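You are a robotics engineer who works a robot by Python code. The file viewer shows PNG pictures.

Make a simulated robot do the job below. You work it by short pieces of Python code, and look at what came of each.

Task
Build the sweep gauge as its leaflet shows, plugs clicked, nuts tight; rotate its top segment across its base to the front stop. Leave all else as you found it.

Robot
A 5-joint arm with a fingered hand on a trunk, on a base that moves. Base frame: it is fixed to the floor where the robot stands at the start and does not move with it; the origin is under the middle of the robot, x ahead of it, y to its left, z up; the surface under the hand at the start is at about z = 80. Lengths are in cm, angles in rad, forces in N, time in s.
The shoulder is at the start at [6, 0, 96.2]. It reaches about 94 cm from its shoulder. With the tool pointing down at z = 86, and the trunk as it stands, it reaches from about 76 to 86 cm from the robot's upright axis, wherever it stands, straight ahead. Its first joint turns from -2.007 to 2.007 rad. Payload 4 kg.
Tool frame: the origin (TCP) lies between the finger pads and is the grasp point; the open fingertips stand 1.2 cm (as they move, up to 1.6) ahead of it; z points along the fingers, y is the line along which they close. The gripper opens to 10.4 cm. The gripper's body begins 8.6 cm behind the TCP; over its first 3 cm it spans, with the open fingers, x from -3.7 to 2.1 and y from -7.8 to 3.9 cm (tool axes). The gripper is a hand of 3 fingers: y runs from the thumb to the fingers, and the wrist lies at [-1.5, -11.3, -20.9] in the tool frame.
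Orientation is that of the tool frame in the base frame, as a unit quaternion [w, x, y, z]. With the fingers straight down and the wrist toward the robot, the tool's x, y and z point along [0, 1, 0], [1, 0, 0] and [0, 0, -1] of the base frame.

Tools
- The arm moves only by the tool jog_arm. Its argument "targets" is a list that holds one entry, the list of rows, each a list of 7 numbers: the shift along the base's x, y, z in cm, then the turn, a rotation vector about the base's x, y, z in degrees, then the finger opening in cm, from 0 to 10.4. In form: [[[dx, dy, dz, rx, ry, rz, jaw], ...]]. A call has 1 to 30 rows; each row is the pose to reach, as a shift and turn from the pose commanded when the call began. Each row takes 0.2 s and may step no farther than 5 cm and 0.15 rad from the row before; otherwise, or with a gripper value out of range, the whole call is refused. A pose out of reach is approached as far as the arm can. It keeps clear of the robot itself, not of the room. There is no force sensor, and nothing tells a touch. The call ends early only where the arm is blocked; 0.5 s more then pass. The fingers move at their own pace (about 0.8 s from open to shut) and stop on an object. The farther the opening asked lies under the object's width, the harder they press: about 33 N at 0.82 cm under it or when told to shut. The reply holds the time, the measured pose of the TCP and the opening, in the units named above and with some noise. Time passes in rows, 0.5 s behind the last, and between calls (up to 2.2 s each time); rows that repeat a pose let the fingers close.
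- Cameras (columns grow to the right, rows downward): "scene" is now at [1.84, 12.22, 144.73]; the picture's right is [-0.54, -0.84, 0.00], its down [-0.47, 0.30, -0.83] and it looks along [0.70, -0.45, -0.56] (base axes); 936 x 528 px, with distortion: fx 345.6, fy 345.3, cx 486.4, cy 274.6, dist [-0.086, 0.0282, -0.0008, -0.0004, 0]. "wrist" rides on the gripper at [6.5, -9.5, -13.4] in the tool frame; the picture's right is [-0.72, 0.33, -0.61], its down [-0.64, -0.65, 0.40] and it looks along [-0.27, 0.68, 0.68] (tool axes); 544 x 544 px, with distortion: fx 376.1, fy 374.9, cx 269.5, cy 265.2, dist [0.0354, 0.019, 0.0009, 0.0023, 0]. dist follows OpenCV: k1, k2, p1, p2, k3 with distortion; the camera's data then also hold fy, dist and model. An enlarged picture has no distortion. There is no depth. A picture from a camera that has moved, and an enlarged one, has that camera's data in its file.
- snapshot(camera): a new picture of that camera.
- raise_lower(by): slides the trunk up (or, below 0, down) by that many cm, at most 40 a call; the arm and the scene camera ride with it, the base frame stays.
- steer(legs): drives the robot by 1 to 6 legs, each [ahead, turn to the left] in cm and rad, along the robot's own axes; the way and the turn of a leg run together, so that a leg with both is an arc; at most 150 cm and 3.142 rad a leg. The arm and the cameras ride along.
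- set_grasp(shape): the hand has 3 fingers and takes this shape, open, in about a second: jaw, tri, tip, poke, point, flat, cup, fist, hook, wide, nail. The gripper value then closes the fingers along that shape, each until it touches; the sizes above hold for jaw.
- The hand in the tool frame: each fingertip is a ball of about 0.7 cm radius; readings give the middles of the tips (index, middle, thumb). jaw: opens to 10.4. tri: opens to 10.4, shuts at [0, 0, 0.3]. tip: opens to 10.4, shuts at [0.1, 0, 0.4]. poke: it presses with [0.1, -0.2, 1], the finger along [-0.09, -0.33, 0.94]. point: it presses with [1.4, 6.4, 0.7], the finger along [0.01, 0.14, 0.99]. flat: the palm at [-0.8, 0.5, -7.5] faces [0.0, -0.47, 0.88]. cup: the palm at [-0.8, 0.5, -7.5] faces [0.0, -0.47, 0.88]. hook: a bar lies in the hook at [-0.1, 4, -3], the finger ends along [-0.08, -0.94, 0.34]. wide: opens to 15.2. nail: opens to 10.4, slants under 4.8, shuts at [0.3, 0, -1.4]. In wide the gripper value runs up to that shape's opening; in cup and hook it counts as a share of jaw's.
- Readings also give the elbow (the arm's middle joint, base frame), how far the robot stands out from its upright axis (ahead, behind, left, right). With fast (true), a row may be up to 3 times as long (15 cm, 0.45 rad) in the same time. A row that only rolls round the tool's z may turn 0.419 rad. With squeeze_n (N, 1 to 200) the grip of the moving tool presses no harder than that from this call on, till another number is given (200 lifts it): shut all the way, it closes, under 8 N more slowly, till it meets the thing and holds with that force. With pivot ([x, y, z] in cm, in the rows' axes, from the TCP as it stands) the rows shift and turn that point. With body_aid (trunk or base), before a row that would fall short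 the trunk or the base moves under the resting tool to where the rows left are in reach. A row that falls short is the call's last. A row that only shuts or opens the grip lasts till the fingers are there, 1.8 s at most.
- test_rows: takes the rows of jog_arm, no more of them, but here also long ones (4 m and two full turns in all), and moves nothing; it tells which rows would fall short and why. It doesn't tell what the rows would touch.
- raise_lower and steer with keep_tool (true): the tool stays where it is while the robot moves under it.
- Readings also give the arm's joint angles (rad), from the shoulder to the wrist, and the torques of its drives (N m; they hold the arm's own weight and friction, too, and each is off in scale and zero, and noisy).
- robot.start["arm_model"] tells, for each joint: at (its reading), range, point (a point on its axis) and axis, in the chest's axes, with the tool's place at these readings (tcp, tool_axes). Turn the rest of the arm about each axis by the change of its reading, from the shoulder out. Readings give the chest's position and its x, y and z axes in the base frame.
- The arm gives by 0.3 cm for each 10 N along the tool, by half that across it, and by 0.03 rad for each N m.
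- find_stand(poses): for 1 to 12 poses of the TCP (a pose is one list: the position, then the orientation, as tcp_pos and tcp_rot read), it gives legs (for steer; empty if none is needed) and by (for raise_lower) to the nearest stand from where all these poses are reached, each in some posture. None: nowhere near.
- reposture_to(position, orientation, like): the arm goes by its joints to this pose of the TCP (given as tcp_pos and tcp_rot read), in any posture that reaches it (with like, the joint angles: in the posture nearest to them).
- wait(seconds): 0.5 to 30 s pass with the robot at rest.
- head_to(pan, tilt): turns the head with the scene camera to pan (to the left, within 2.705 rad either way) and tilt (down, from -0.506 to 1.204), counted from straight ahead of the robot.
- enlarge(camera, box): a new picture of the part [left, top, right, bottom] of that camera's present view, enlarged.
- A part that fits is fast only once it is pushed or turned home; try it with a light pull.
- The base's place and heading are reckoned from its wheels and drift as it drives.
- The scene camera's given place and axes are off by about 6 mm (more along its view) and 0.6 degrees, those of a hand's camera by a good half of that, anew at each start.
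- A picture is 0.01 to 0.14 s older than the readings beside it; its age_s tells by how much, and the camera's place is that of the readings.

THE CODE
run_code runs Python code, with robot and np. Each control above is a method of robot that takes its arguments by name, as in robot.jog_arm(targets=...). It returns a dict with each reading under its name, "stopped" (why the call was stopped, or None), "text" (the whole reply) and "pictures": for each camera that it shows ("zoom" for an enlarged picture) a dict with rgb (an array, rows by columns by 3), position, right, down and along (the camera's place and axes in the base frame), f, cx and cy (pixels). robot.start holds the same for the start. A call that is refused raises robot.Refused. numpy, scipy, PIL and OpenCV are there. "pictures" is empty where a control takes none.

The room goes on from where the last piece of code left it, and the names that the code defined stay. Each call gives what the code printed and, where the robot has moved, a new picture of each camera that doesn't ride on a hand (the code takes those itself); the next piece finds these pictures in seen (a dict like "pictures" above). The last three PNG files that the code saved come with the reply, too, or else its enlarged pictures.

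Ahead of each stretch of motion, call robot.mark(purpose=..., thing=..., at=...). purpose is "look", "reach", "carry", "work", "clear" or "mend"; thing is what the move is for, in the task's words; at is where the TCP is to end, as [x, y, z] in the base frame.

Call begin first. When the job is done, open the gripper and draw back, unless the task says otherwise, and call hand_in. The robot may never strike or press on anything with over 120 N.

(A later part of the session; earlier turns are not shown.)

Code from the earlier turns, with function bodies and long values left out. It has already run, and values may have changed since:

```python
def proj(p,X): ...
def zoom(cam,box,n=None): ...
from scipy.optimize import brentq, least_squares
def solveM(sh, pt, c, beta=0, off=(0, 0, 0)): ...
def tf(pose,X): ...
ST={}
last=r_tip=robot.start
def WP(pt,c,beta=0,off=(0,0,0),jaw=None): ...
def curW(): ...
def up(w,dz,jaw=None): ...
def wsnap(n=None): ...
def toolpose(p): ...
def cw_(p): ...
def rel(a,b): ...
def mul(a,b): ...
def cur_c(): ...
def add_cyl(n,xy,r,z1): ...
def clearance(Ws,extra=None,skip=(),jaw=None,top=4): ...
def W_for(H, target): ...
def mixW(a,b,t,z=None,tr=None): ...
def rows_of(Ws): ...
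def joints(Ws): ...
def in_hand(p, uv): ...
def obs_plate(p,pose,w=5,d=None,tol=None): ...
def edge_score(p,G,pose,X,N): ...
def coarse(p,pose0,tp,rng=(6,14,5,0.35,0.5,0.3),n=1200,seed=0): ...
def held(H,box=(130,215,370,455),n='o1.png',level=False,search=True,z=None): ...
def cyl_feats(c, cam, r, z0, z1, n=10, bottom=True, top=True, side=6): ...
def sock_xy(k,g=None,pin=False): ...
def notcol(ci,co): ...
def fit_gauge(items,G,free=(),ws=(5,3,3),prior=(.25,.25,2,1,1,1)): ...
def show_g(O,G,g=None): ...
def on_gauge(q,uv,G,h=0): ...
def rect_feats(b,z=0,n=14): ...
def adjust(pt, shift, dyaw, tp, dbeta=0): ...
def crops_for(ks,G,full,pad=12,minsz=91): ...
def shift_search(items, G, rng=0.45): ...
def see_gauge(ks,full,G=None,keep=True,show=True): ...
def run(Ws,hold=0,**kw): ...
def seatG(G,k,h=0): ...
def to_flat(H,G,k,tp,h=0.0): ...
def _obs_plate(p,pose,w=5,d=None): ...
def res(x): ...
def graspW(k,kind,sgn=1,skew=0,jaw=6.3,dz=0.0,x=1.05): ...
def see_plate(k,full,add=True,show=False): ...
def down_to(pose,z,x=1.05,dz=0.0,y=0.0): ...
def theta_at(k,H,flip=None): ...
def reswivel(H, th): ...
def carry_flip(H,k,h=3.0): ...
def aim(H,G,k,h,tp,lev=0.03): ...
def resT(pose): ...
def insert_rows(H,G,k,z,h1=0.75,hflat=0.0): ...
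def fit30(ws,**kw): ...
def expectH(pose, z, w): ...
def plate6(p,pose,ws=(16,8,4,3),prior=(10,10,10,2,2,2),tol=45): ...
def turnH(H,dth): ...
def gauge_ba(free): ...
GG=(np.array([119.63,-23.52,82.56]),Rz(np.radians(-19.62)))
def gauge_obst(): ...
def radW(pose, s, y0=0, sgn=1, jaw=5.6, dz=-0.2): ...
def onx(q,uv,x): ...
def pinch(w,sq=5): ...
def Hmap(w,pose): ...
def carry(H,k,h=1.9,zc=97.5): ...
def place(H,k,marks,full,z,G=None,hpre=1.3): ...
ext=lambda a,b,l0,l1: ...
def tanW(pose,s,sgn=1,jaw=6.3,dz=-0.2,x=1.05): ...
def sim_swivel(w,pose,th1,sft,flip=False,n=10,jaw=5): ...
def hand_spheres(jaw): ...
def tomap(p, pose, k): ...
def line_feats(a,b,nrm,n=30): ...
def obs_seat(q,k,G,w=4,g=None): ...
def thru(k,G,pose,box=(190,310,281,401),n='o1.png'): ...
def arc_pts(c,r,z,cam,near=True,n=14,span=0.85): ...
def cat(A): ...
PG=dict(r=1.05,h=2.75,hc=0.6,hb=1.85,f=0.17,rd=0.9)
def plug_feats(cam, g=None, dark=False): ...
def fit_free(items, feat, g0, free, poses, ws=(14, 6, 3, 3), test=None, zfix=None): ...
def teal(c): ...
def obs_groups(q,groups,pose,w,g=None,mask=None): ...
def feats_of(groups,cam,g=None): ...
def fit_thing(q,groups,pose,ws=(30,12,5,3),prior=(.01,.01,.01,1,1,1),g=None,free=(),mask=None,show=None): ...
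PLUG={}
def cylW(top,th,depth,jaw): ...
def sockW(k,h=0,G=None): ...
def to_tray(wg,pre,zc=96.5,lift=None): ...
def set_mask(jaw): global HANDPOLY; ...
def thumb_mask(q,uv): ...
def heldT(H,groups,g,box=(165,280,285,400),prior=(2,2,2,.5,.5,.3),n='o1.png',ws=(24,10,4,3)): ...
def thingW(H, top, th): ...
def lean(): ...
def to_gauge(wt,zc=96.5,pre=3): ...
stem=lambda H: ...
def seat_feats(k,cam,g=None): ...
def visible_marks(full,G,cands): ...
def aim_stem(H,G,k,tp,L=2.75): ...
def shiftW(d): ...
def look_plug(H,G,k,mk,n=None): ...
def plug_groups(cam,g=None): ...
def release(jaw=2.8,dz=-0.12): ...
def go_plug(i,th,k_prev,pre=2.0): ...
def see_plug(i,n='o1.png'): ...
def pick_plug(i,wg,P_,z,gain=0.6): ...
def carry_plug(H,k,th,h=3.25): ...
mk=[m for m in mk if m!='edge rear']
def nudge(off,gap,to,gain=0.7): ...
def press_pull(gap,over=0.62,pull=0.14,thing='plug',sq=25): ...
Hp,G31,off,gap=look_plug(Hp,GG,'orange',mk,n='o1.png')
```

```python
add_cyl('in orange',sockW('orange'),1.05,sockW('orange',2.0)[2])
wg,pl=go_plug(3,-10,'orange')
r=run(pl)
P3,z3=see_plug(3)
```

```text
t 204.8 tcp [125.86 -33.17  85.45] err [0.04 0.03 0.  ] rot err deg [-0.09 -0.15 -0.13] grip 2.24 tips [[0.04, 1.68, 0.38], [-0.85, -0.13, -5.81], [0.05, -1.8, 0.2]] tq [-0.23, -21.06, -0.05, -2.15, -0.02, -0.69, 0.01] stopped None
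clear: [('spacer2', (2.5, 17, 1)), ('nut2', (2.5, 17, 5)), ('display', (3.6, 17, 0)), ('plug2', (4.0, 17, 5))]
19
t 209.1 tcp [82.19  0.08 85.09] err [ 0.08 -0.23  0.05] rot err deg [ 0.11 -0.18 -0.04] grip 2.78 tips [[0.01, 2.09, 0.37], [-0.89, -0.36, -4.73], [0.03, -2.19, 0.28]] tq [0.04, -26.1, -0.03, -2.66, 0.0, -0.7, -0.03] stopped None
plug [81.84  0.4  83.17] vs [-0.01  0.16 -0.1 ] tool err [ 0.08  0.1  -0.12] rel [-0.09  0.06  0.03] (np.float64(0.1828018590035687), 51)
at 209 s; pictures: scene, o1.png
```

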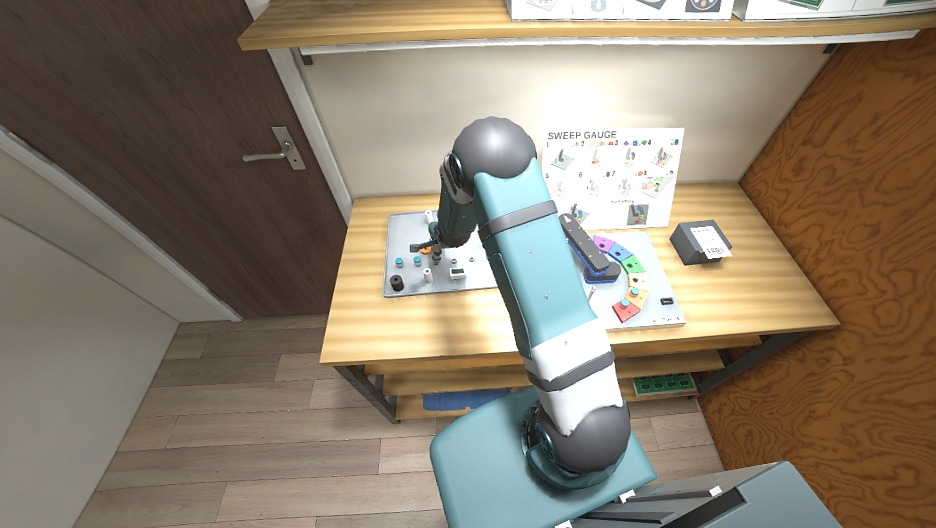

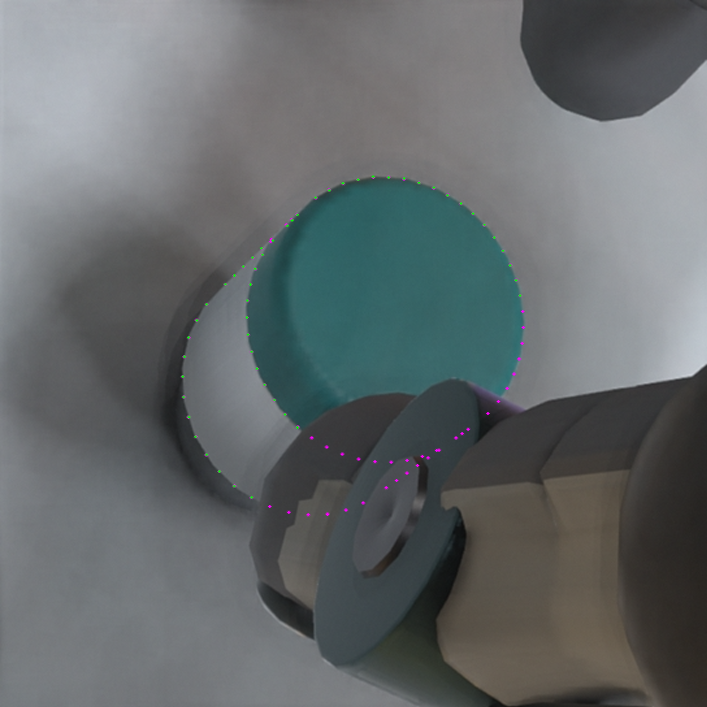

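```python
def okH(H):
    ax=np.degrees((ST['M']@H[1])[:2,2]); good=np.abs(ax).max()<4 and abs(H[0][1])<0.3 and abs(H[0][2]+0.22)<0.3 and 1.6<last['grip_width']<2.3; print('ok',good); return good
Hp=pick_plug(3,wg,P3,z3)
if okH(Hp):
    mk=carry_plug(Hp,'yellow',-10)
    mk=[m for m in mk if m not in('top red','top orange','top yellow','edge rear')]
    Hp,G31,off,gap=look_plug(Hp,GG,'yellow',mk,n='o1.png')
```

```text
t 211.2 tcp [82.21  0.16 82.97] err [ 0.16 -0.19 -0.07] rot err deg [ 0.11 -0.18 -0.09] grip 1.73 tips [[0.02, 1.48, 0.41], [-0.9, -0.28, -5.29], [0.04, -1.56, 0.34]] tq [-0.14, -27.5, 0.01, -2.96, -0.06, -0.75, 0.03] stopped None
thing [81.89  0.49 83.38] axis [-1.18  3.31] in tool [ 0.36  0.05 -0.31] e 0.23 n 53 sd [0.35 0.18] [0.01 0.01 0.02]
ok True
clear: [('in orange', (1.5, 17, 0)), ('lower', (3.3, 16, 0)), ('top', (3.4, 10, 17)), ('studR', (4.7, 7, 5))]
20
t 215.6 tcp [129.59 -29.93  86.49] err [0.17 0.02 0.05] rot err deg [-0.08  0.06 -0.06] grip 1.54 tips [[-0.06, 1.64, 0.36], [-0.96, -0.29, -5.85], [0.04, -1.56, 0.34]] tq [-0.29, -23.8, -0.06, -2.05, -0.04, -0.73, -0.04] stopped None
['top orange', 'top green', 'top blue', 'top purple', 'label', 'edge right', 'edge rear']
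thing [129.58 -29.55  86.79] axis [2.16 2.99] in tool [ 0.4   0.1  -0.29] e 0.25 n 49 sd [0.38 0.33] [0.01 0.   0.02]
gauge [119.7  -23.45  82.56] [ -0.    -0.1  -19.52] e 0.17 n [41, 40, 32, 27, 25] sd [0.013, 0.027, 0.012, 0.002, 0.003, 0.006]
stem tip off [ 0.06 -0.13  0.44] top [0.12 0.04 3.19] gap under body 1.19 tilt [1.14 3.54]
at 216 s; pictures: scene, w.png, o1.png
```

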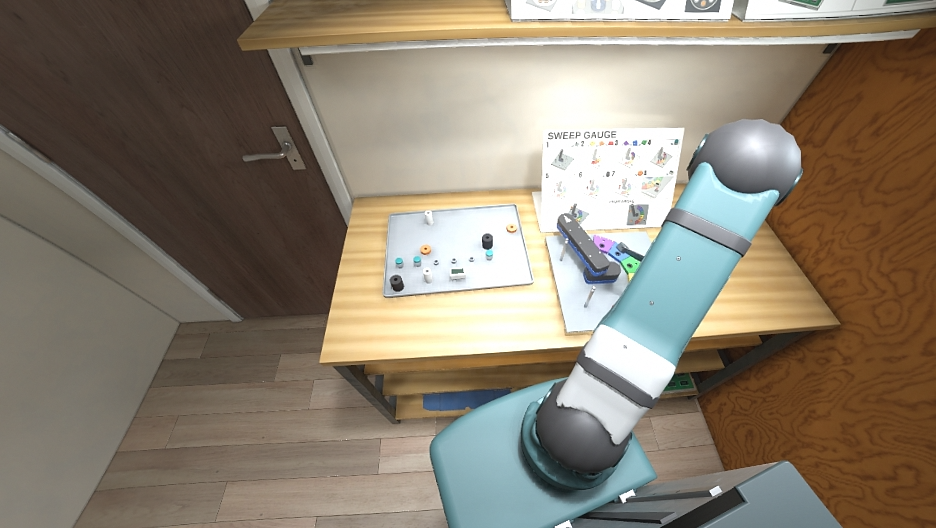

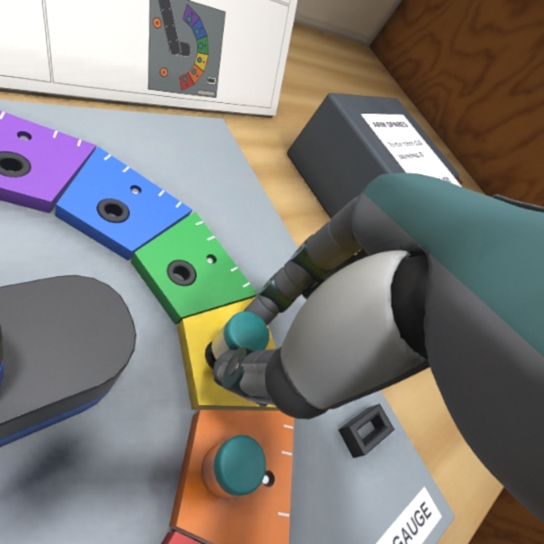

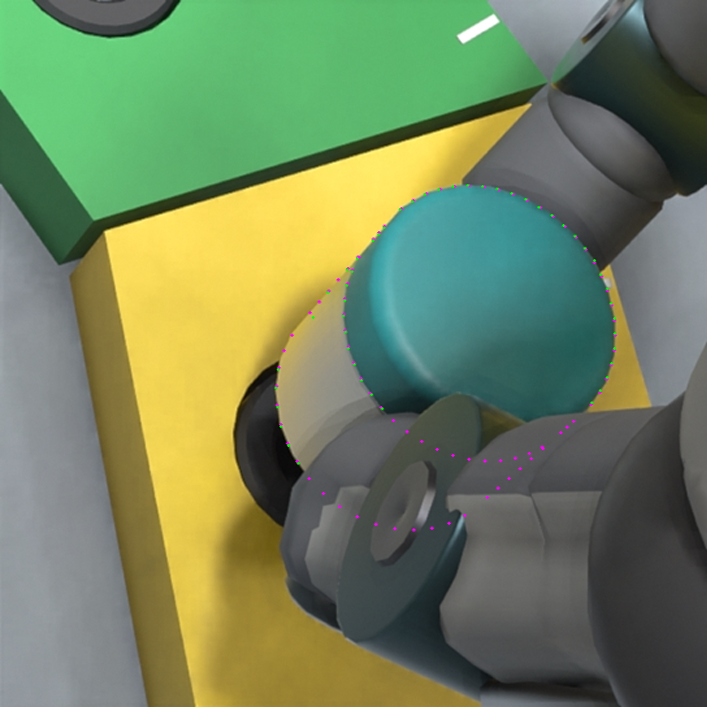

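```python
DS1=zoom('wrist',(320,385,410,475),'ds1.png'); DS1G=G31
def level_to(H,tip_off,dz,gain=0.7,L=2.75,dth=True):
    # new pose: held thing upright, its tip (0,0,-L) shifted by -gain*off, dz
    tipL=tf(H,[[0,0,-L]])[0]; tip=ST['p']+ST['M']@tipL; tgt=tip+np.r_[-gain*np.array(tip_off[:2]),dz]; c0=cur_c()
    def f(x):
        p,M,th=solveM(ST['sh'],tgt,c0+x[0],x[1],tipL); return np.r_[np.degrees((M@H[1])[:2,2]),x[0]*0.15]
    x=least_squares(f,[0,0],diff_step=1e-3,x_scale=1).x; print('dc,beta',x,'res',f(x))
    return WP(tgt,c0+x[0],x[1],tipL,jaw=ST['jaw'])
w=level_to(Hp,off,-(gap-0.92)); print(w,curW())
```

```text
dc,beta [-1.77 -2.73] res [-0.03  0.05 -0.27]
[129.32 -29.96  86.16  -0.85   0.32   0.  ] [129.42 -29.95  86.44  -0.91   0.28   0.  ]
at 216 s; pictures: ds1.png
```

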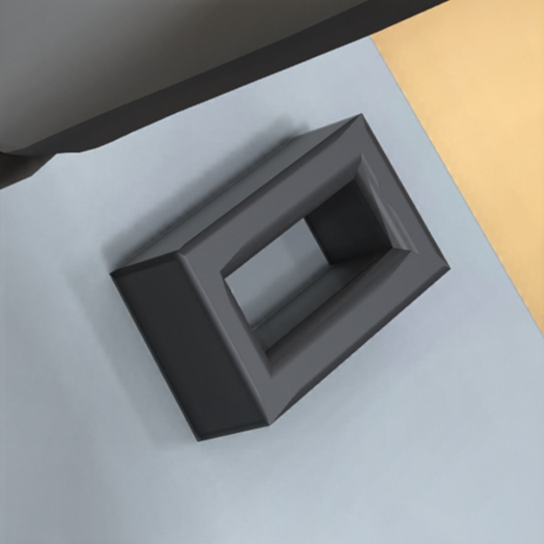

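```python
w0c=curW(); m=mixW(w0c,w,0.7); m[2]=w0c[2]-0.08
run([m,w])
Hp,G31,off,gap=look_plug(Hp,GG,'yellow',mk,n='o1.png')
```

```text
t 216.5 tcp [129.35 -30.    86.24] err [ 0.03 -0.04  0.08] rot err deg [ 0.01 -0.02 -0.13] grip 1.54 tips [[-0.06, 1.64, 0.36], [-0.96, -0.29, -5.85], [0.04, -1.56, 0.34]] tq [-0.33, -22.28, -0.05, -2.37, -0.03, -0.69, 0.02] stopped None
thing [129.47 -29.73  86.44] axis [-0.18  0.15] in tool [ 0.4   0.1  -0.29] e 0.28 n 49 sd [0.3 0.3] [0.02 0.   0.02]
gauge [119.72 -23.54  82.44] [  0.05  -0.17 -19.65] e 0.14 n [41, 39, 22, 28, 25] sd [0.014, 0.027, 0.013, 0.002, 0.004, 0.006]
stem tip off [ 0.04 -0.07  0.19] top [ 0.04 -0.06  2.94] gap under body 0.94 tilt [-0.05  0.14]
at 216 s; pictures: scene, o1.png
```

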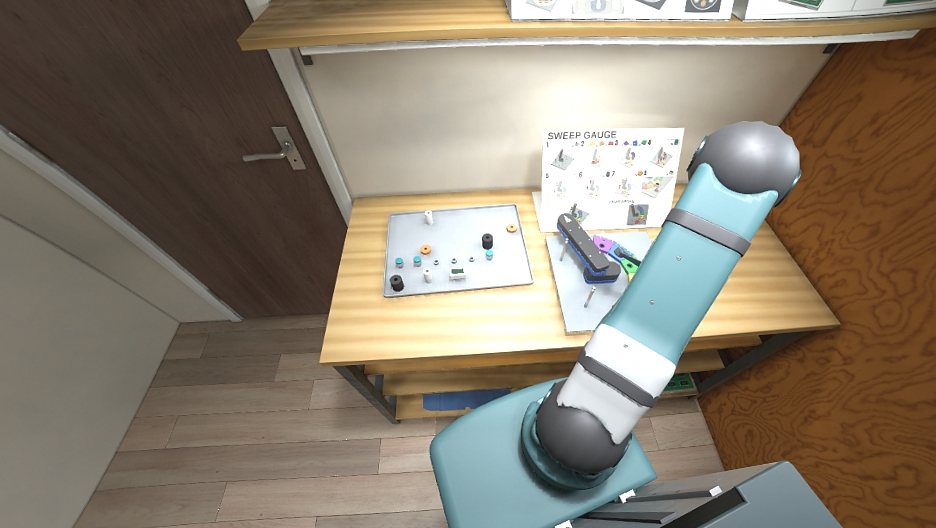

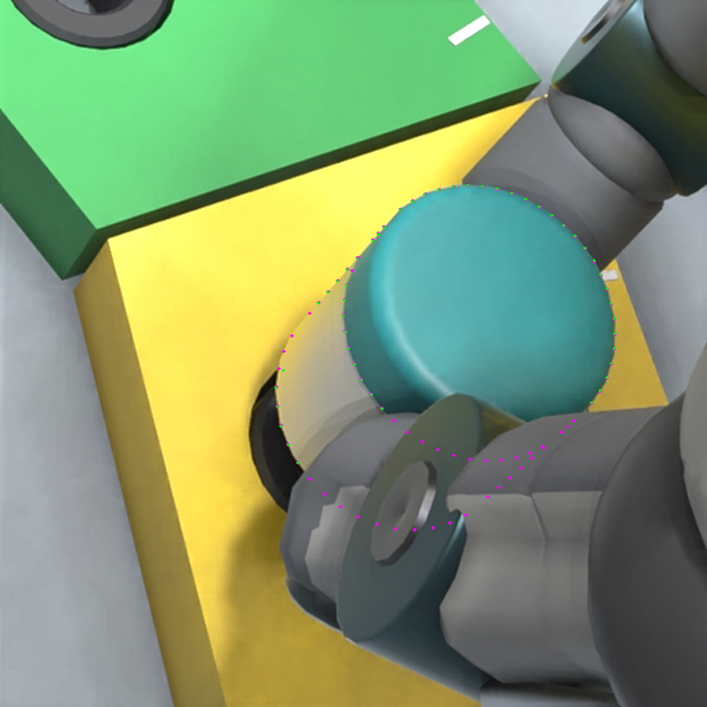

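```python
def enter_press(H,k,mk,off,gap):
    nudge(off,gap,0.35,0.8)
    H2,G,off,gap=look_plug(H,GG,k,mk,n='o1.png')
    if gap<0.48 and abs(H2[0][2]-H[0][2])<0.07:
        press_pull(gap,over=0.68)
        H2,G,off,gap=look_plug(H2,GG,k,mk,n='o1.png')
    else: print('NOT ENTERED')
    return H2,G,off,gap
Hp,G31,off,gap=enter_press(Hp,'yellow',mk,off,gap)
```

```text
t 217.4 tcp [129.52 -29.96  85.51] err [ 0.22 -0.06 -0.06] rot err deg [ 0.01 -0.02 -0.19] grip 1.54 tips [[-0.06, 1.64, 0.36], [-0.96, -0.29, -5.85], [0.04, -1.56, 0.34]] tq [0.26, -23.8, -0.16, -1.98, -0.04, -0.66, -0.02] stopped None
thing [129.38 -29.47  85.94] axis [-0.77  1.93] in tool [ 0.38  0.15 -0.22] e 0.42 n 44 sd [0.44 0.52] [0.02 0.01 0.03]
gauge [119.58 -23.4   82.65] [  0.11  -0.12 -19.56] e 0.14 n [41, 38, 23, 28, 25] sd [0.013, 0.025, 0.012, 0.002, 0.004, 0.006]
stem tip off [ 0.1  -0.02 -0.5 ] top [0.04 0.06 2.25] gap under body 0.25 tilt [-1.25  1.67]
NOT ENTERED
at 217 s; pictures: scene, o1.png
```

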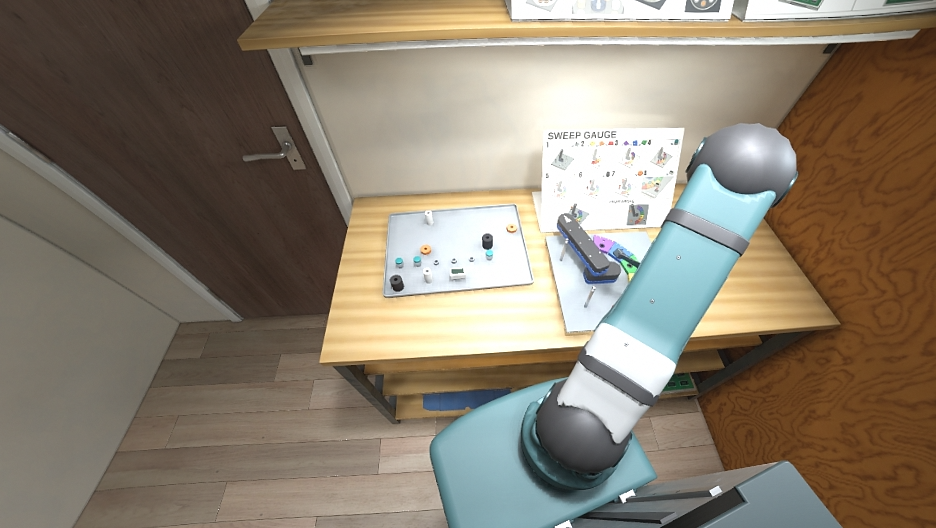

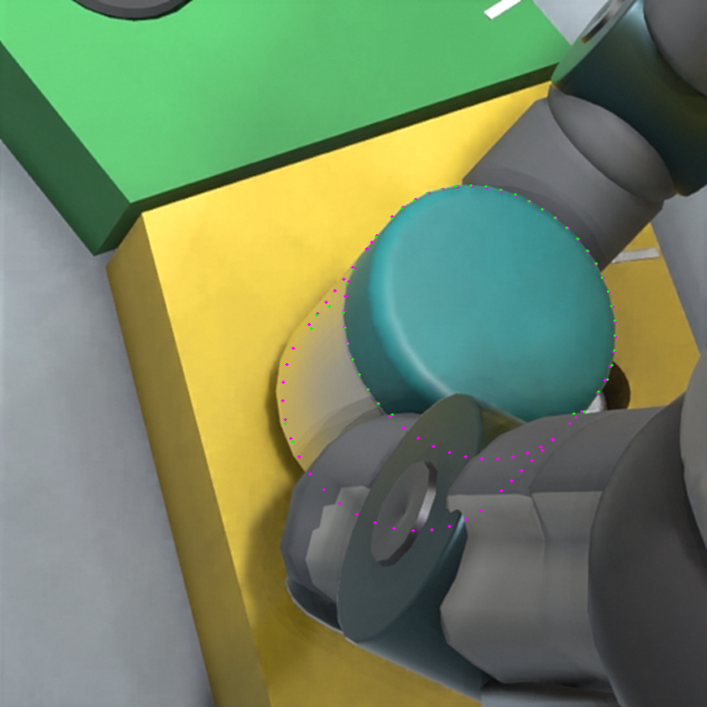

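```python
r=press_pull(0.3,over=0.66,pull=0.14)
Hp,G31,off,gap=look_plug(Hp,GG,'yellow',mk,n='o1.png')
```

```text
t 218.4 tcp [129.42 -29.91  85.07] err [ 0.12 -0.01  0.46] rot err deg [ 0.19 -0.16 -0.21] grip 1.61 tips [[0.05, 1.51, 0.42], [-0.91, -0.29, -5.93], [-0.02, -1.35, 0.33]] tq [-0.86, -16.12, -0.09, -0.77, -0.03, 0.17, -0.17] stopped None
t 219.3 tcp [129.45 -29.95  85.19] err [ 0.15 -0.05 -0.22] rot err deg [-0.01  0.16 -0.34] grip 1.4 tips [[0.23, 1.48, 0.4], [-0.91, -0.29, -5.93], [-0.02, -1.35, 0.33]] tq [-0.85, -27.9, -0.16, -3.71, -0.03, -1.61, 0.19] stopped None
thing [129.72 -29.63  85.29] axis [-3.19  6.13] in tool [ 0.43  0.33 -0.05] e 0.70 n 39 sd [0.62 0.82] [0.04 0.01 0.05]
gauge [119.75 -23.56  82.55] [  0.09  -0.1  -19.66] e 0.18 n [41, 36, 22, 28, 25] sd [0.013, 0.026, 0.012, 0.002, 0.004, 0.006]
stem tip off [ 0.43 -0.1  -1.03] top [0.19 0.13 1.7 ] gap under body -0.30 tilt [-4.96  4.79]
at 219 s; pictures: scene, o1.png
```

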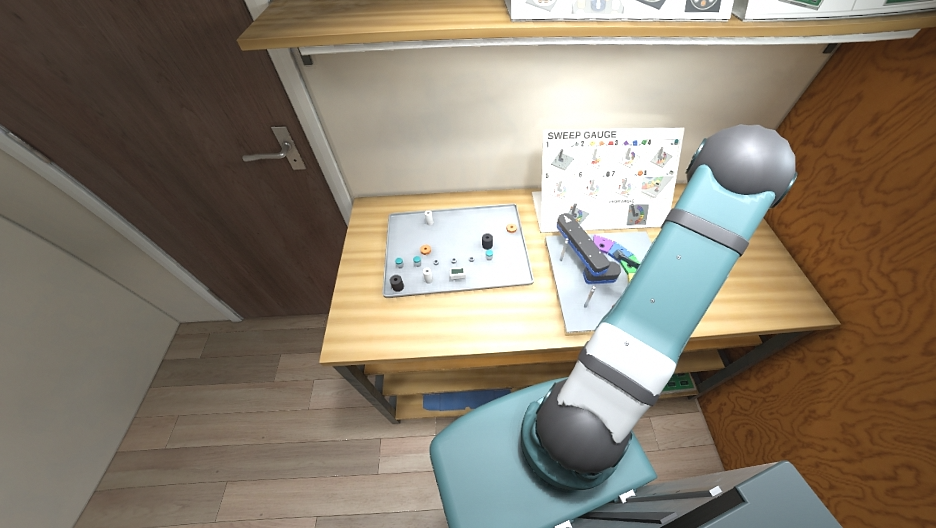

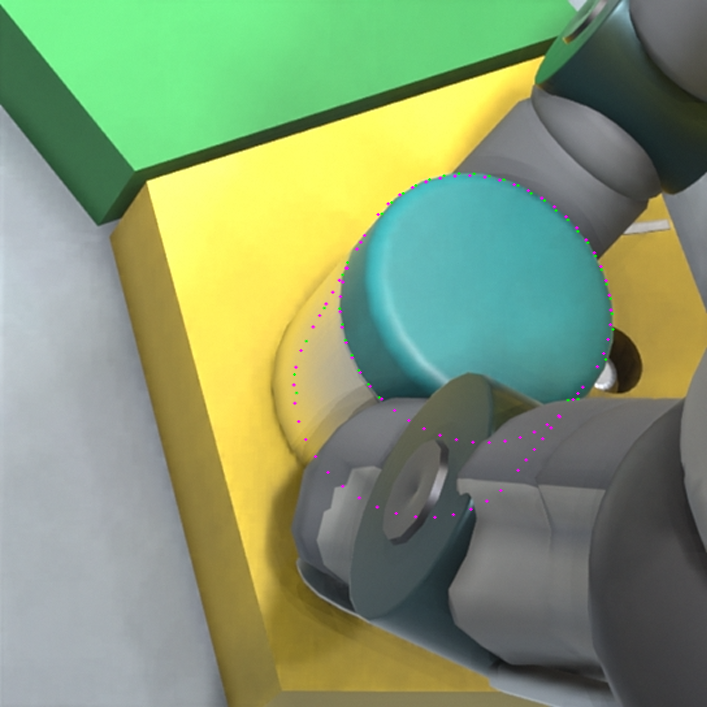

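```python
cap_groups=lambda cam,g=None:plug_groups(cam,g)[:3]
def seated(k,G,n='o1.png'):
    z=zoom('wrist',(165,280,285,400)); P0=(sockW(k,2.02,G),G[1])
    P_,_=fit_thing(cw_(z),cap_groups,P0,g=PG,ws=(12,6,3),prior=(.01,.01,.01,.03,.03,.5),show=n,mask=thumb_mask)
    print('seated?',k,rel(G,P_)[0]-[*sock_xy(k),3.02],fit_thing.info[:2]); return rel(toolpose(z),P_)
H_=seated('yellow',G31)
```

```text
seated? yellow [-0.    0.    0.02] (np.float64(0.3212096371706026), 36)
at 219 s; pictures: o1.png
```

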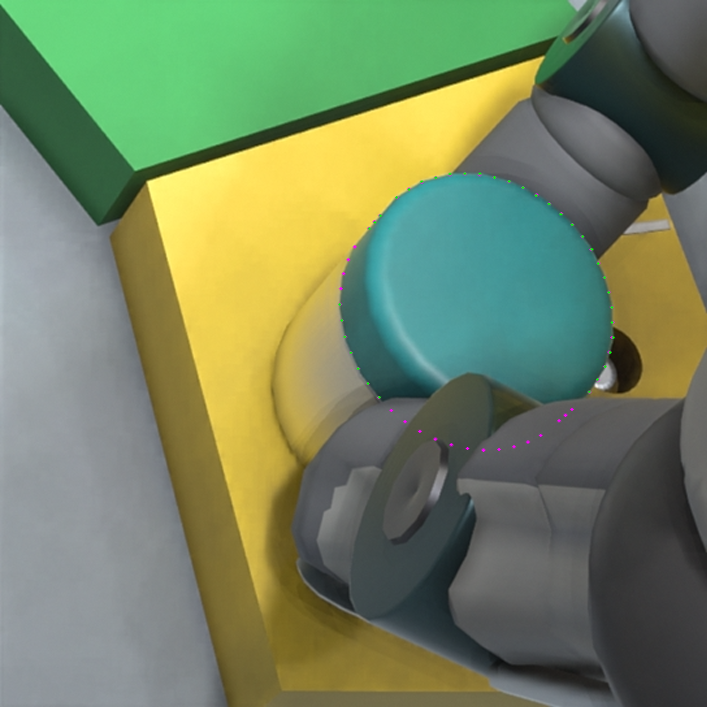

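```python
add_cyl('in yellow',sockW('yellow'),1.05,sockW('yellow',2.0)[2])
def go_plug(i,th,k_prev,pre=2.0,dz=-0.14):
    wg=cylW(PLUG[i],th,0.7,2.9)
    a=release(dz=dz)
    robot.mark(purpose='clear',thing='plug',at=[float(x) for x in a[:3]])
    run([a])
    robot.mark(purpose='reach',thing='plug',at=[float(x) for x in wg[:3]])
    pl=to_tray(wg,pre); clearance(pl[1:],skip=('plug%d'%i,'in '+k_prev)); print(len(pl))
    return wg,pl
wg,pl=go_plug(2,0,'yellow',dz=-0.25)
r=run(pl)
P2,z2=see_plug(2)
```

```text
t 220.0 tcp [129.5  -29.86  85.24] err [0.2  0.04 0.08] rot err deg [ 0.1  -0.09 -0.2 ] grip 2.28 tips [[0.15, 2.03, 0.42], [-0.91, -0.29, -5.93], [-0.1, -1.64, 0.34]] tq [-0.87, -23.93, -0.06, -1.77, -0.03, -0.7, 0.02] stopped None
clear: [('spacer2', (2.0, 18, 1)), ('nut2', (2.7, 18, 5)), ('plug1', (3.3, 18, 5)), ('top', (3.7, 2, 0))]
20
t 224.4 tcp [77.16  1.94 84.92] err [ 0.12  0.01 -0.15] rot err deg [-0.22 -0.13 -0.  ] grip 2.97 tips [[-0.02, 2.21, 0.48], [-0.89, -0.41, -4.75], [-0.02, -2.31, 0.28]] tq [-0.51, -28.12, 0.01, -2.96, -0.05, -0.69, 0.03] stopped None
plug [76.88  1.85 83.26] vs [-0.03  0.06 -0.01] tool err [ 0.05  0.06 -0.07] rel [-0.09  0.    0.06] (np.float64(0.24752783777427087), 59)
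at 224 s; pictures: scene, o1.png
```

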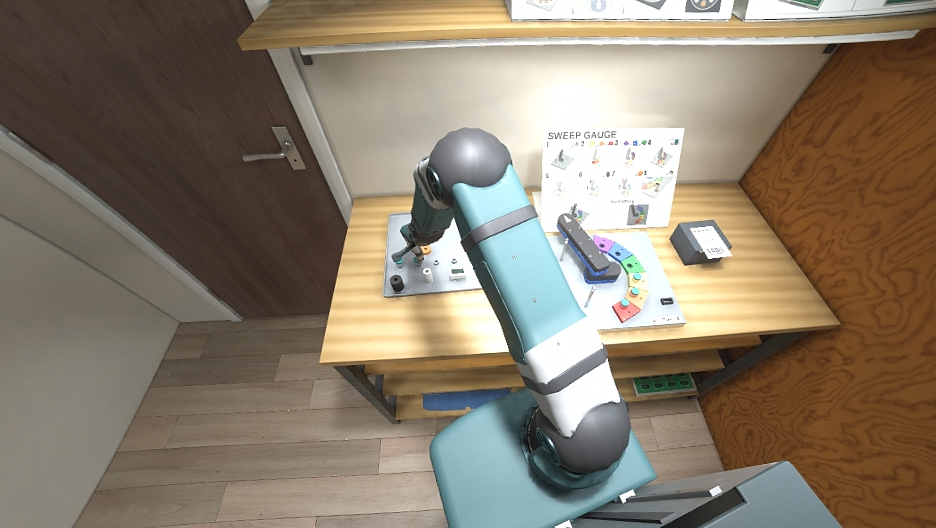

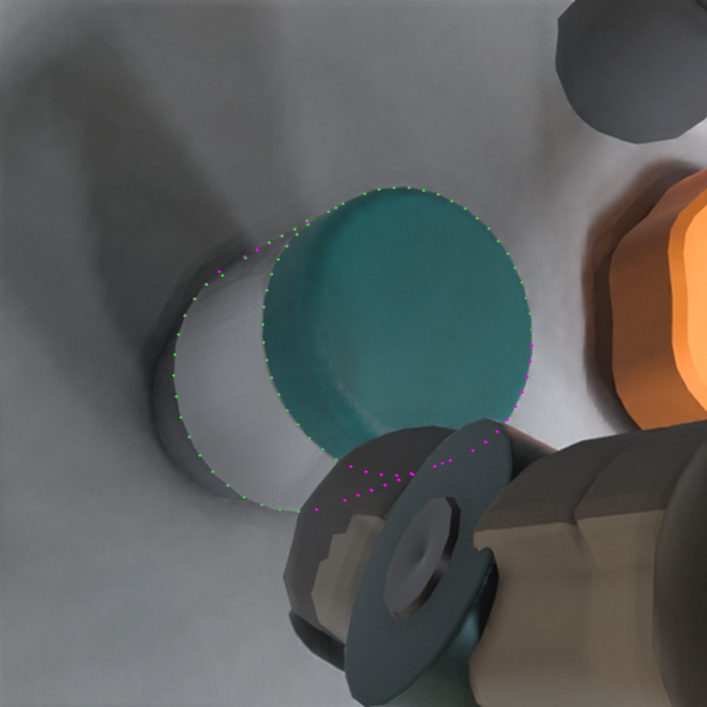

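```python
full=wsnap(); uv=proj(cw_(full),np.array([[80.46,5.51,81.5]]))[0]; N2a=zoom('wrist',(uv[0]-48,uv[1]-48,uv[0]+48,uv[1]+48),'n2a.png')
Hp=pick_plug(2,wg,P2,z2)
if okH(Hp):
    mk=carry_plug(Hp,'green',0)
    mk=[m for m in mk if m not in('top red','top orange','top yellow','top green')]
    Hp,G31,off,gap=look_plug(Hp,GG,'green',mk,n='o1.png')
```

```text
t 226.6 tcp [77.07  2.   82.98] err [ 0.08  0.07 -0.09] rot err deg [-0.22 -0.13 -0.05] grip 1.66 tips [[0.02, 1.42, 0.42], [-0.8, -0.31, -5.25], [-0.04, -1.57, 0.37]] tq [-0.25, -27.9, -0.16, -3.16, -0.04, -0.63, 0.03] stopped None
thing [76.82  1.95 83.38] axis [-0.43  0.75] in tool [ 0.12 -0.09 -0.36] e 0.20 n 51 sd [0.29 0.19] [0.01 0.01 0.02]
ok True
clear: [('in yellow', (1.8, 18, 0)), ('lower', (2.2, 18, 1)), ('studR', (2.7, 9, 17)), ('top', (3.4, 11, 17))]
21
t 231.2 tcp [131.42 -25.01  86.35] err [ 0.23 -0.02 -0.1 ] rot err deg [-0.05  0.16 -0.19] grip 1.68 tips [[0.02, 1.42, 0.42], [-0.8, -0.25, -5.9], [-0.04, -1.57, 0.37]] tq [-0.15, -24.83, -0.17, -2.73, -0.06, -0.69, -0.03] stopped None
['top yellow', 'top green', 'top blue', 'top purple', 'edge right', 'edge rear']
thing [131.06 -25.06  86.72] axis [0.17 0.8 ] in tool [ 0.13 -0.11 -0.4 ] e 0.24 n 42 sd [0.31 0.27] [0.02 0.   0.02]
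gauge [119.59 -23.59  82.44] [ -0.01  -0.19 -19.75] e 0.09 n [41, 42, 11, 38] sd [0.042, 0.044, 0.041, 0.006, 0.007, 0.011]
stem tip off [ 0.06 -0.04  0.47] top [ 0.07 -0.    3.22] gap under body 1.22 tilt [0.08 0.81]
at 231 s; pictures: scene, n2a.png, w.png, o1.png
```

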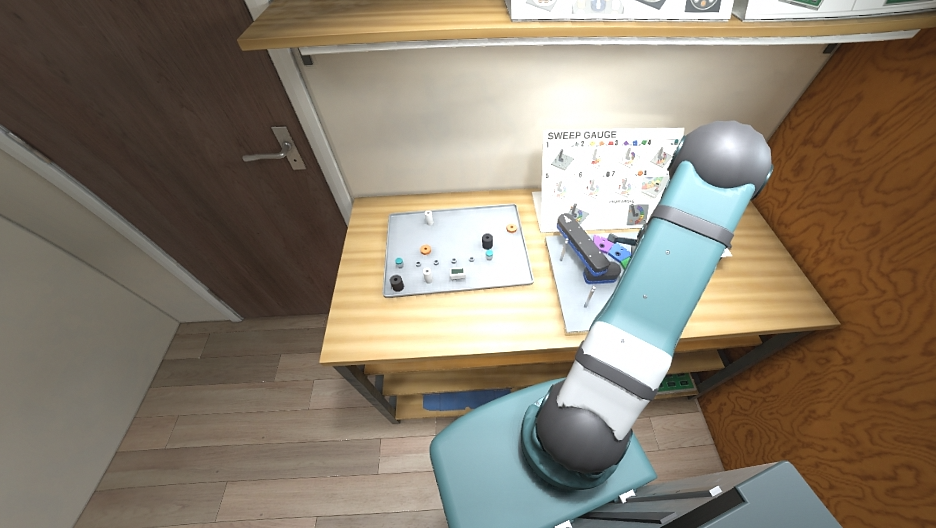

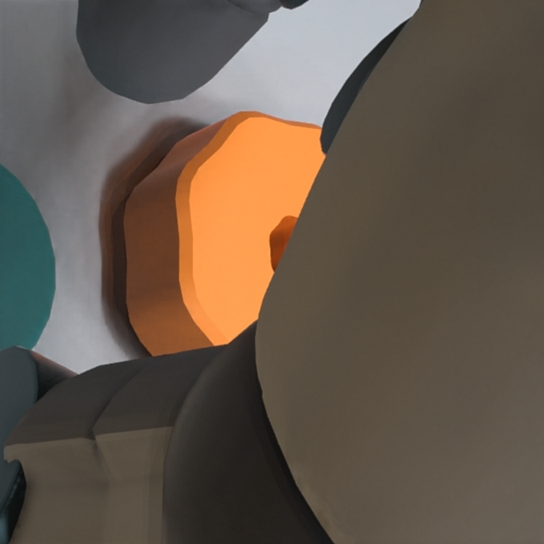

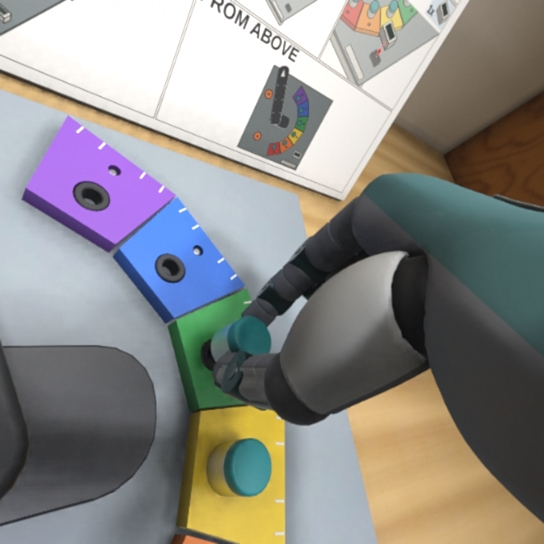

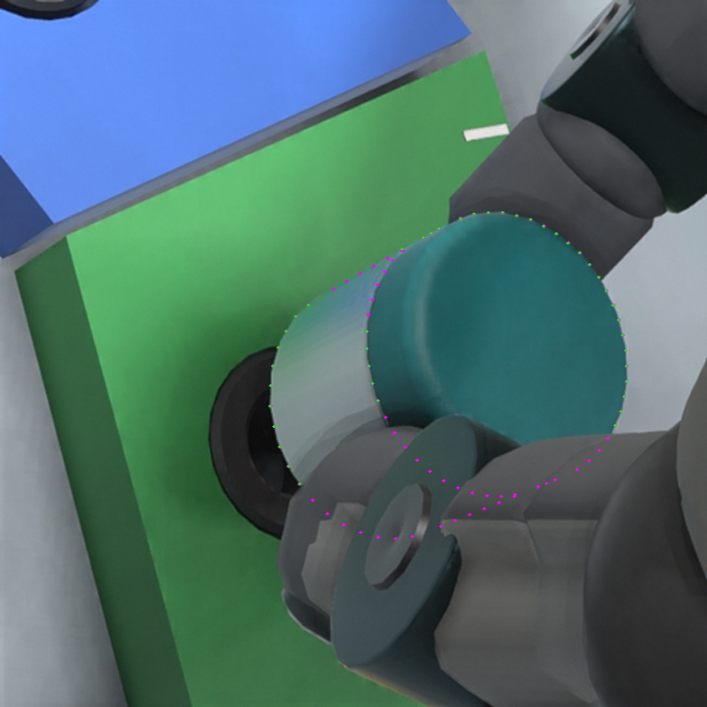

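```python
nudge(off,gap,0.92,0.6)
Hp,G31,off,gap=look_plug(Hp,GG,'green',mk,n='o1.png')
def enter_press(H,k,mk,off,gap,pull=0.12):
    tq0=last['joint torques'][1]
    nudge(off,gap,0.35,0.8)
    G=see_gauge(mk,wsnap(),GG,show=False,keep=False); z=zoom('wrist',(165,280,285,400),'o2.png')
    P_,_=fit_thing(cw_(z),cap_groups,mul(toolpose(z),H),g=PG,ws=(8,4,3),prior=(.01,.01,.01,.03,.03,.3),show='o1.png',mask=thumb_mask); H2=rel(toolpose(z),P_)
    tipw,off,gap=aim_stem(H2,G,k,toolpose(z)); print('in hand shift',H2[0]-H[0],'tq',last['joint torques'][1]-tq0)
    if gap<0.48 and abs(H2[0][2]-H[0][2])<0.07:
        press_pull(gap,over=0.68,pull=pull)
        G=see_gauge(mk,wsnap(),GG,show=False,keep=False); H2=seated(k,G)
    else: print('NOT ENTERED')
    return H2,G,off,gap
if np.linalg.norm(off[:2])<0.14: Hp,G31,off,gap=enter_press(Hp,'green',mk,off,gap)
```

```text
t 232.0 tcp [131.37 -24.85  86.21] err [0.21 0.11 0.06] rot err deg [-0.05  0.16 -0.13] grip 1.69 tips [[0.02, 1.42, 0.42], [-0.8, -0.25, -5.9], [-0.04, -1.57, 0.37]] tq [-0.3, -25.05, -0.24, -3.27, -0.03, -0.68, -0.02] stopped None
thing [131.15 -24.8   86.54] axis [0.41 0.74] in tool [ 0.13 -0.09 -0.41] e 0.23 n 43 sd [0.3  0.27] [0.02 0.   0.02]
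gauge [119.65 -23.34  82.57] [ -0.    -0.07 -19.69] e 0.09 n [41, 41, 11, 38] sd [0.039, 0.042, 0.04, 0.005, 0.007, 0.011]
stem tip off [ 0.07 -0.03  0.18] top [0.08 0.01 2.93] gap under body 0.93 tilt [0.2  0.83]
t 232.6 tcp [131.19 -24.91  85.49] err [ 0.07  0.01 -0.08] rot err deg [ 0.01  0.26 -0.19] grip 1.69 tips [[0.02, 1.42, 0.42], [-0.8, -0.25, -5.9], [-0.04, -1.57, 0.37]] tq [-0.66, -25.31, -0.17, -2.86, -0.06, -0.7, 0.03] stopped None
gauge [119.75 -23.54  82.46] [ -0.03  -0.12 -19.69] e 0.10 n [40, 41, 12, 38] sd [0.039, 0.043, 0.042, 0.006, 0.007, 0.011]
stem tip off [-0.01  0.01 -0.41] top [0.   0.05 2.34] gap under body 0.34 tilt [0.23 0.82]
in hand shift [ 0. -0. -0.] tq -0.259999999999998
t 233.5 tcp [131.32 -24.84  85.03] err [0.2  0.08 0.48] rot err deg [ 0.26 -0.   -0.19] grip 1.56 tips [[0.08, 1.31, 0.25], [-0.8, -0.25, -5.9], [0.03, -1.57, 0.29]] tq [-1.01, -14.8, -0.05, -1.0, -0.04, 0.25, -0.06] stopped None
t 234.4 tcp [131.26 -24.94  85.15] err [ 0.14 -0.02 -0.2 ] rot err deg [-0.1   0.05 -0.19] grip 1.51 tips [[0.08, 1.31, 0.25], [-0.8, -0.25, -5.9], [0.03, -1.57, 0.29]] tq [-0.42, -26.07, -0.05, -3.15, -0.07, -0.8, 0.01] stopped None
gauge [119.6  -23.43  82.52] [  0.01  -0.06 -19.69] e 0.09 n [40, 41, 12, 37] sd [0.035, 0.04, 0.04, 0.005, 0.007, 0.01]
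seated? green [0.   0.01 0.01] (np.float64(0.22433333338764663), 37)
at 234 s; pictures: scene, o2.png, o1.png
```

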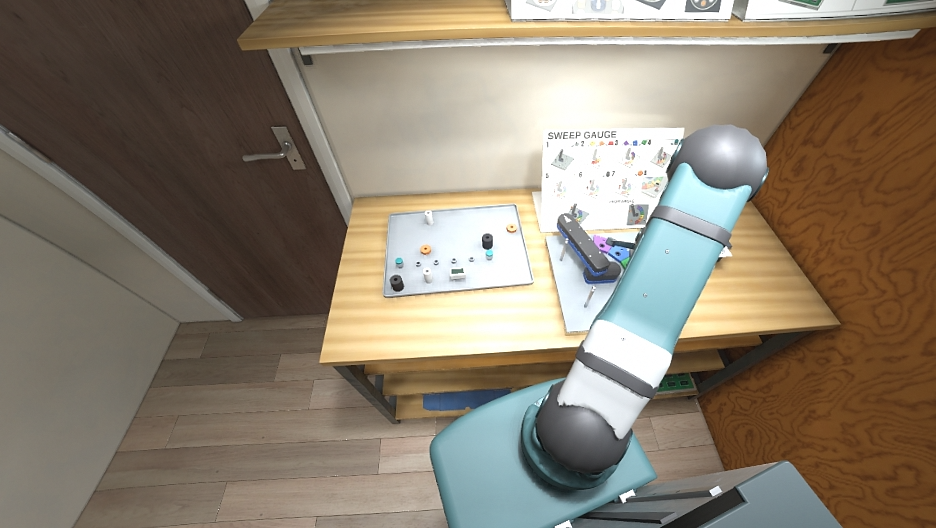

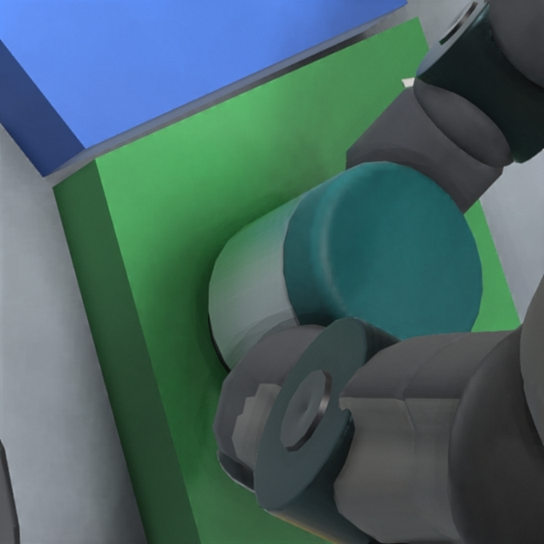

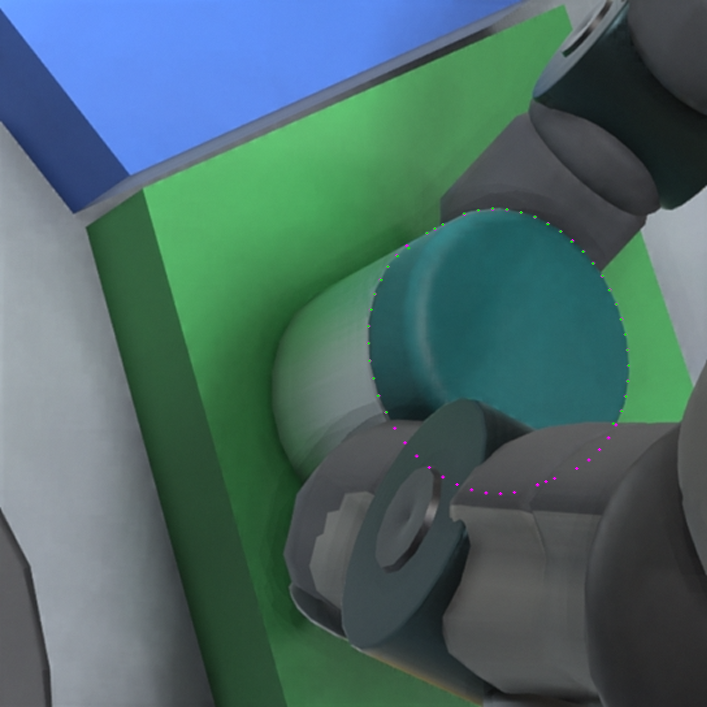

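```python
r=run([up(curW(),0.1)],squeeze_n=25)
G31=see_gauge(mk,wsnap(),GG,show=False,keep=False); H_=seated('green',G31)
```

```text
t 234.7 tcp [131.22 -24.94  85.17] err [ 0.1  -0.02 -0.28] rot err deg [-0.1   0.05 -0.19] grip 1.45 tips [[-0.02, 1.43, 0.35], [-0.8, -0.25, -5.9], [-0.09, -1.54, 0.24]] tq [-1.27, -29.77, -0.23, -3.67, -0.03, -1.01, 0.14] stopped None
gauge [119.59 -23.42  82.53] [ -0.    -0.05 -19.69] e 0.08 n [41, 41, 12, 37] sd [0.035, 0.04, 0.04, 0.005, 0.007, 0.01]
seated? green [0.01 0.01 0.01] (np.float64(0.21101549579358939), 34)
at 235 s; pictures: scene, o1.png
```

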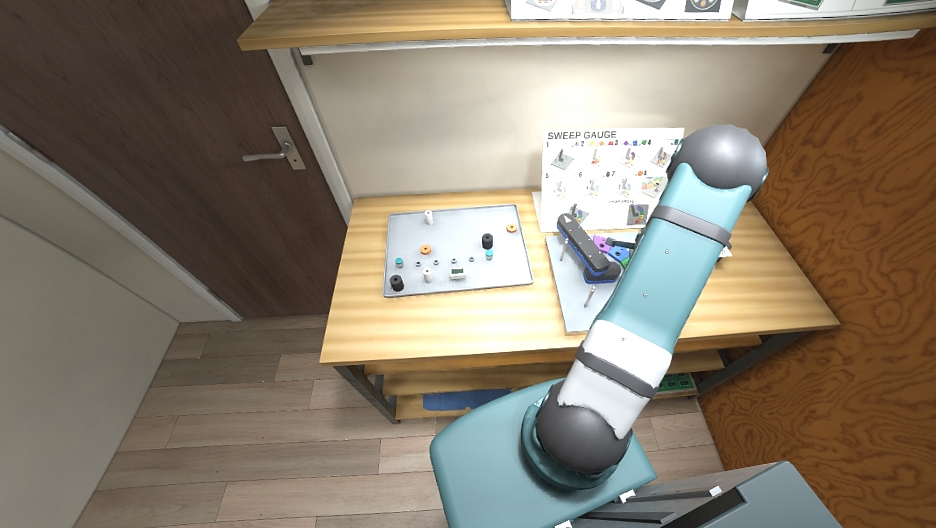

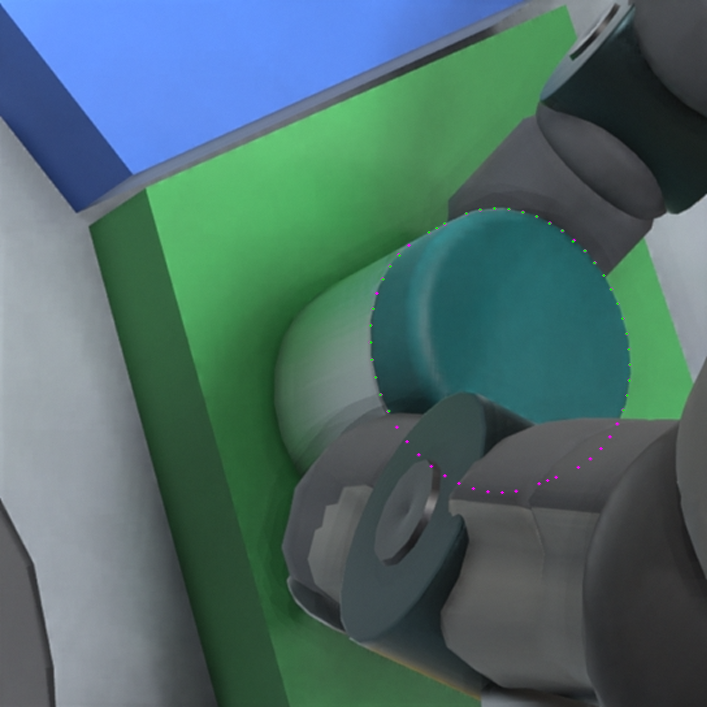

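```python
add_cyl('in green',sockW('green'),1.05,sockW('green',2.0)[2])
wg,pl=go_plug(6,-28,'green',dz=-0.24)
r=run(pl)
P6,z6=see_plug(6); full=wsnap('w.png')
```

```text
t 235.4 tcp [131.23 -24.91  85.19] err [ 0.11  0.01 -0.02] rot err deg [ 0.    0.   -0.19] grip 2.11 tips [[0.0, 1.78, 0.37], [-0.85, -0.25, -5.8], [0.03, -1.84, 0.24]] tq [-0.08, -25.57, -0.07, -3.02, -0.02, -0.53, 0.0] stopped None
clear: [('roller1', (1.0, 14, 5)), ('studR', (3.5, 5, 5)), ('lower', (3.9, 0, 0)), ('top', (4.3, 2, 0))]
16
t 239.1 tcp [96.96 -4.63 84.89] err [-0.05 -0.02 -0.05] rot err deg [-0.09  0.05  0.04] grip 3.0 tips [[0.06, 2.11, 0.39], [-0.88, -0.46, -4.75], [-0.06, -2.28, 0.28]] tq [-0.13, -23.84, -0.18, -1.8, -0.03, -0.81, 0.01] stopped None
plug [96.78 -4.54 83.47] vs [ 0.12 -0.11  0.2 ] tool err [-0.01 -0.03 -0.09] rel [ 0.13 -0.08  0.29] (np.float64(0.6812072438815214), 34)
at 239 s; pictures: scene, o1.png, w.png
```

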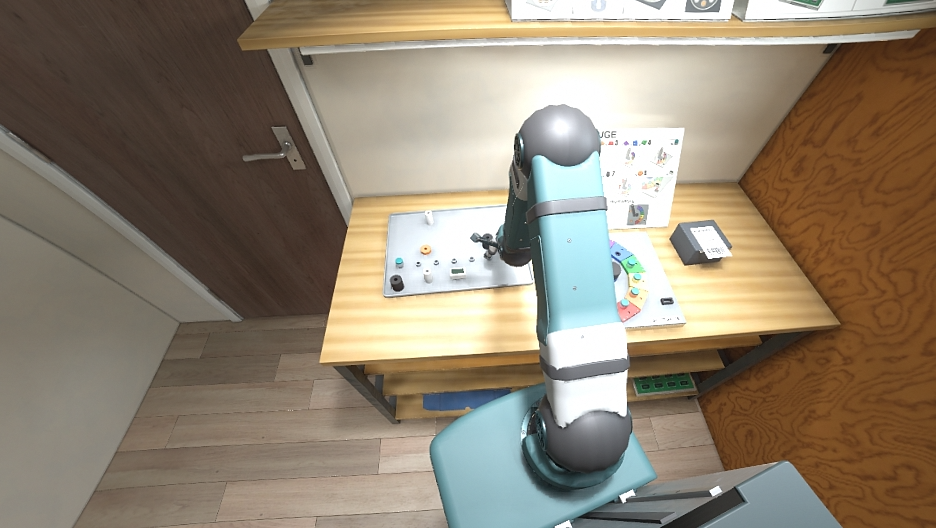

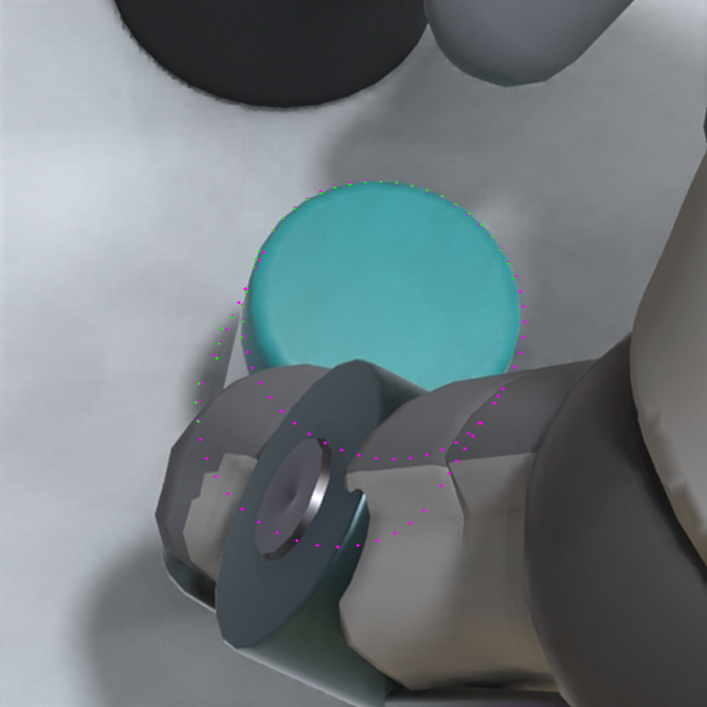

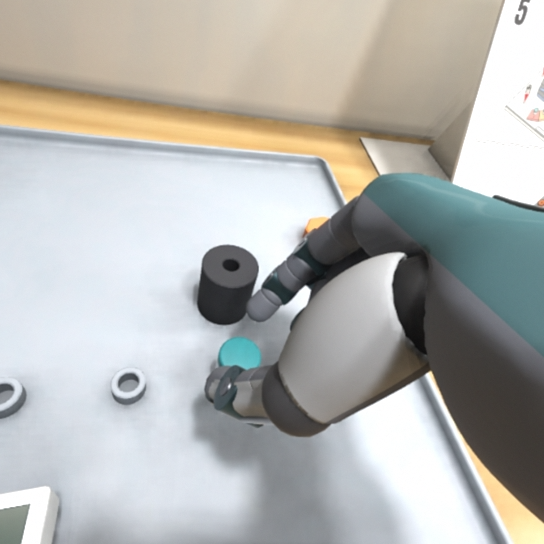

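```python
R1a=zoom('wrist',(180,238,272,330),'r1a.png')
tp=toolpose(z6); P0=(PLUG[6]+[0,0,(tp[0]-ST['p'])[2]+0.03],np.eye(3))
P6,_=fit_thing(cw_(z6),cap_groups,P0,g=PG,ws=(24,10,4,3),prior=(.01,.01,.01,.5,.5,.04),show='o1.png',mask=thumb_mask)
print(P6[0]-PLUG[6]-(tp[0]-ST['p']),fit_thing.info[:2])
```

```text
[0.14 0.04 0.04] (np.float64(0.20834601898689434), 27)
at 239 s; pictures: r1a.png, o1.png
```

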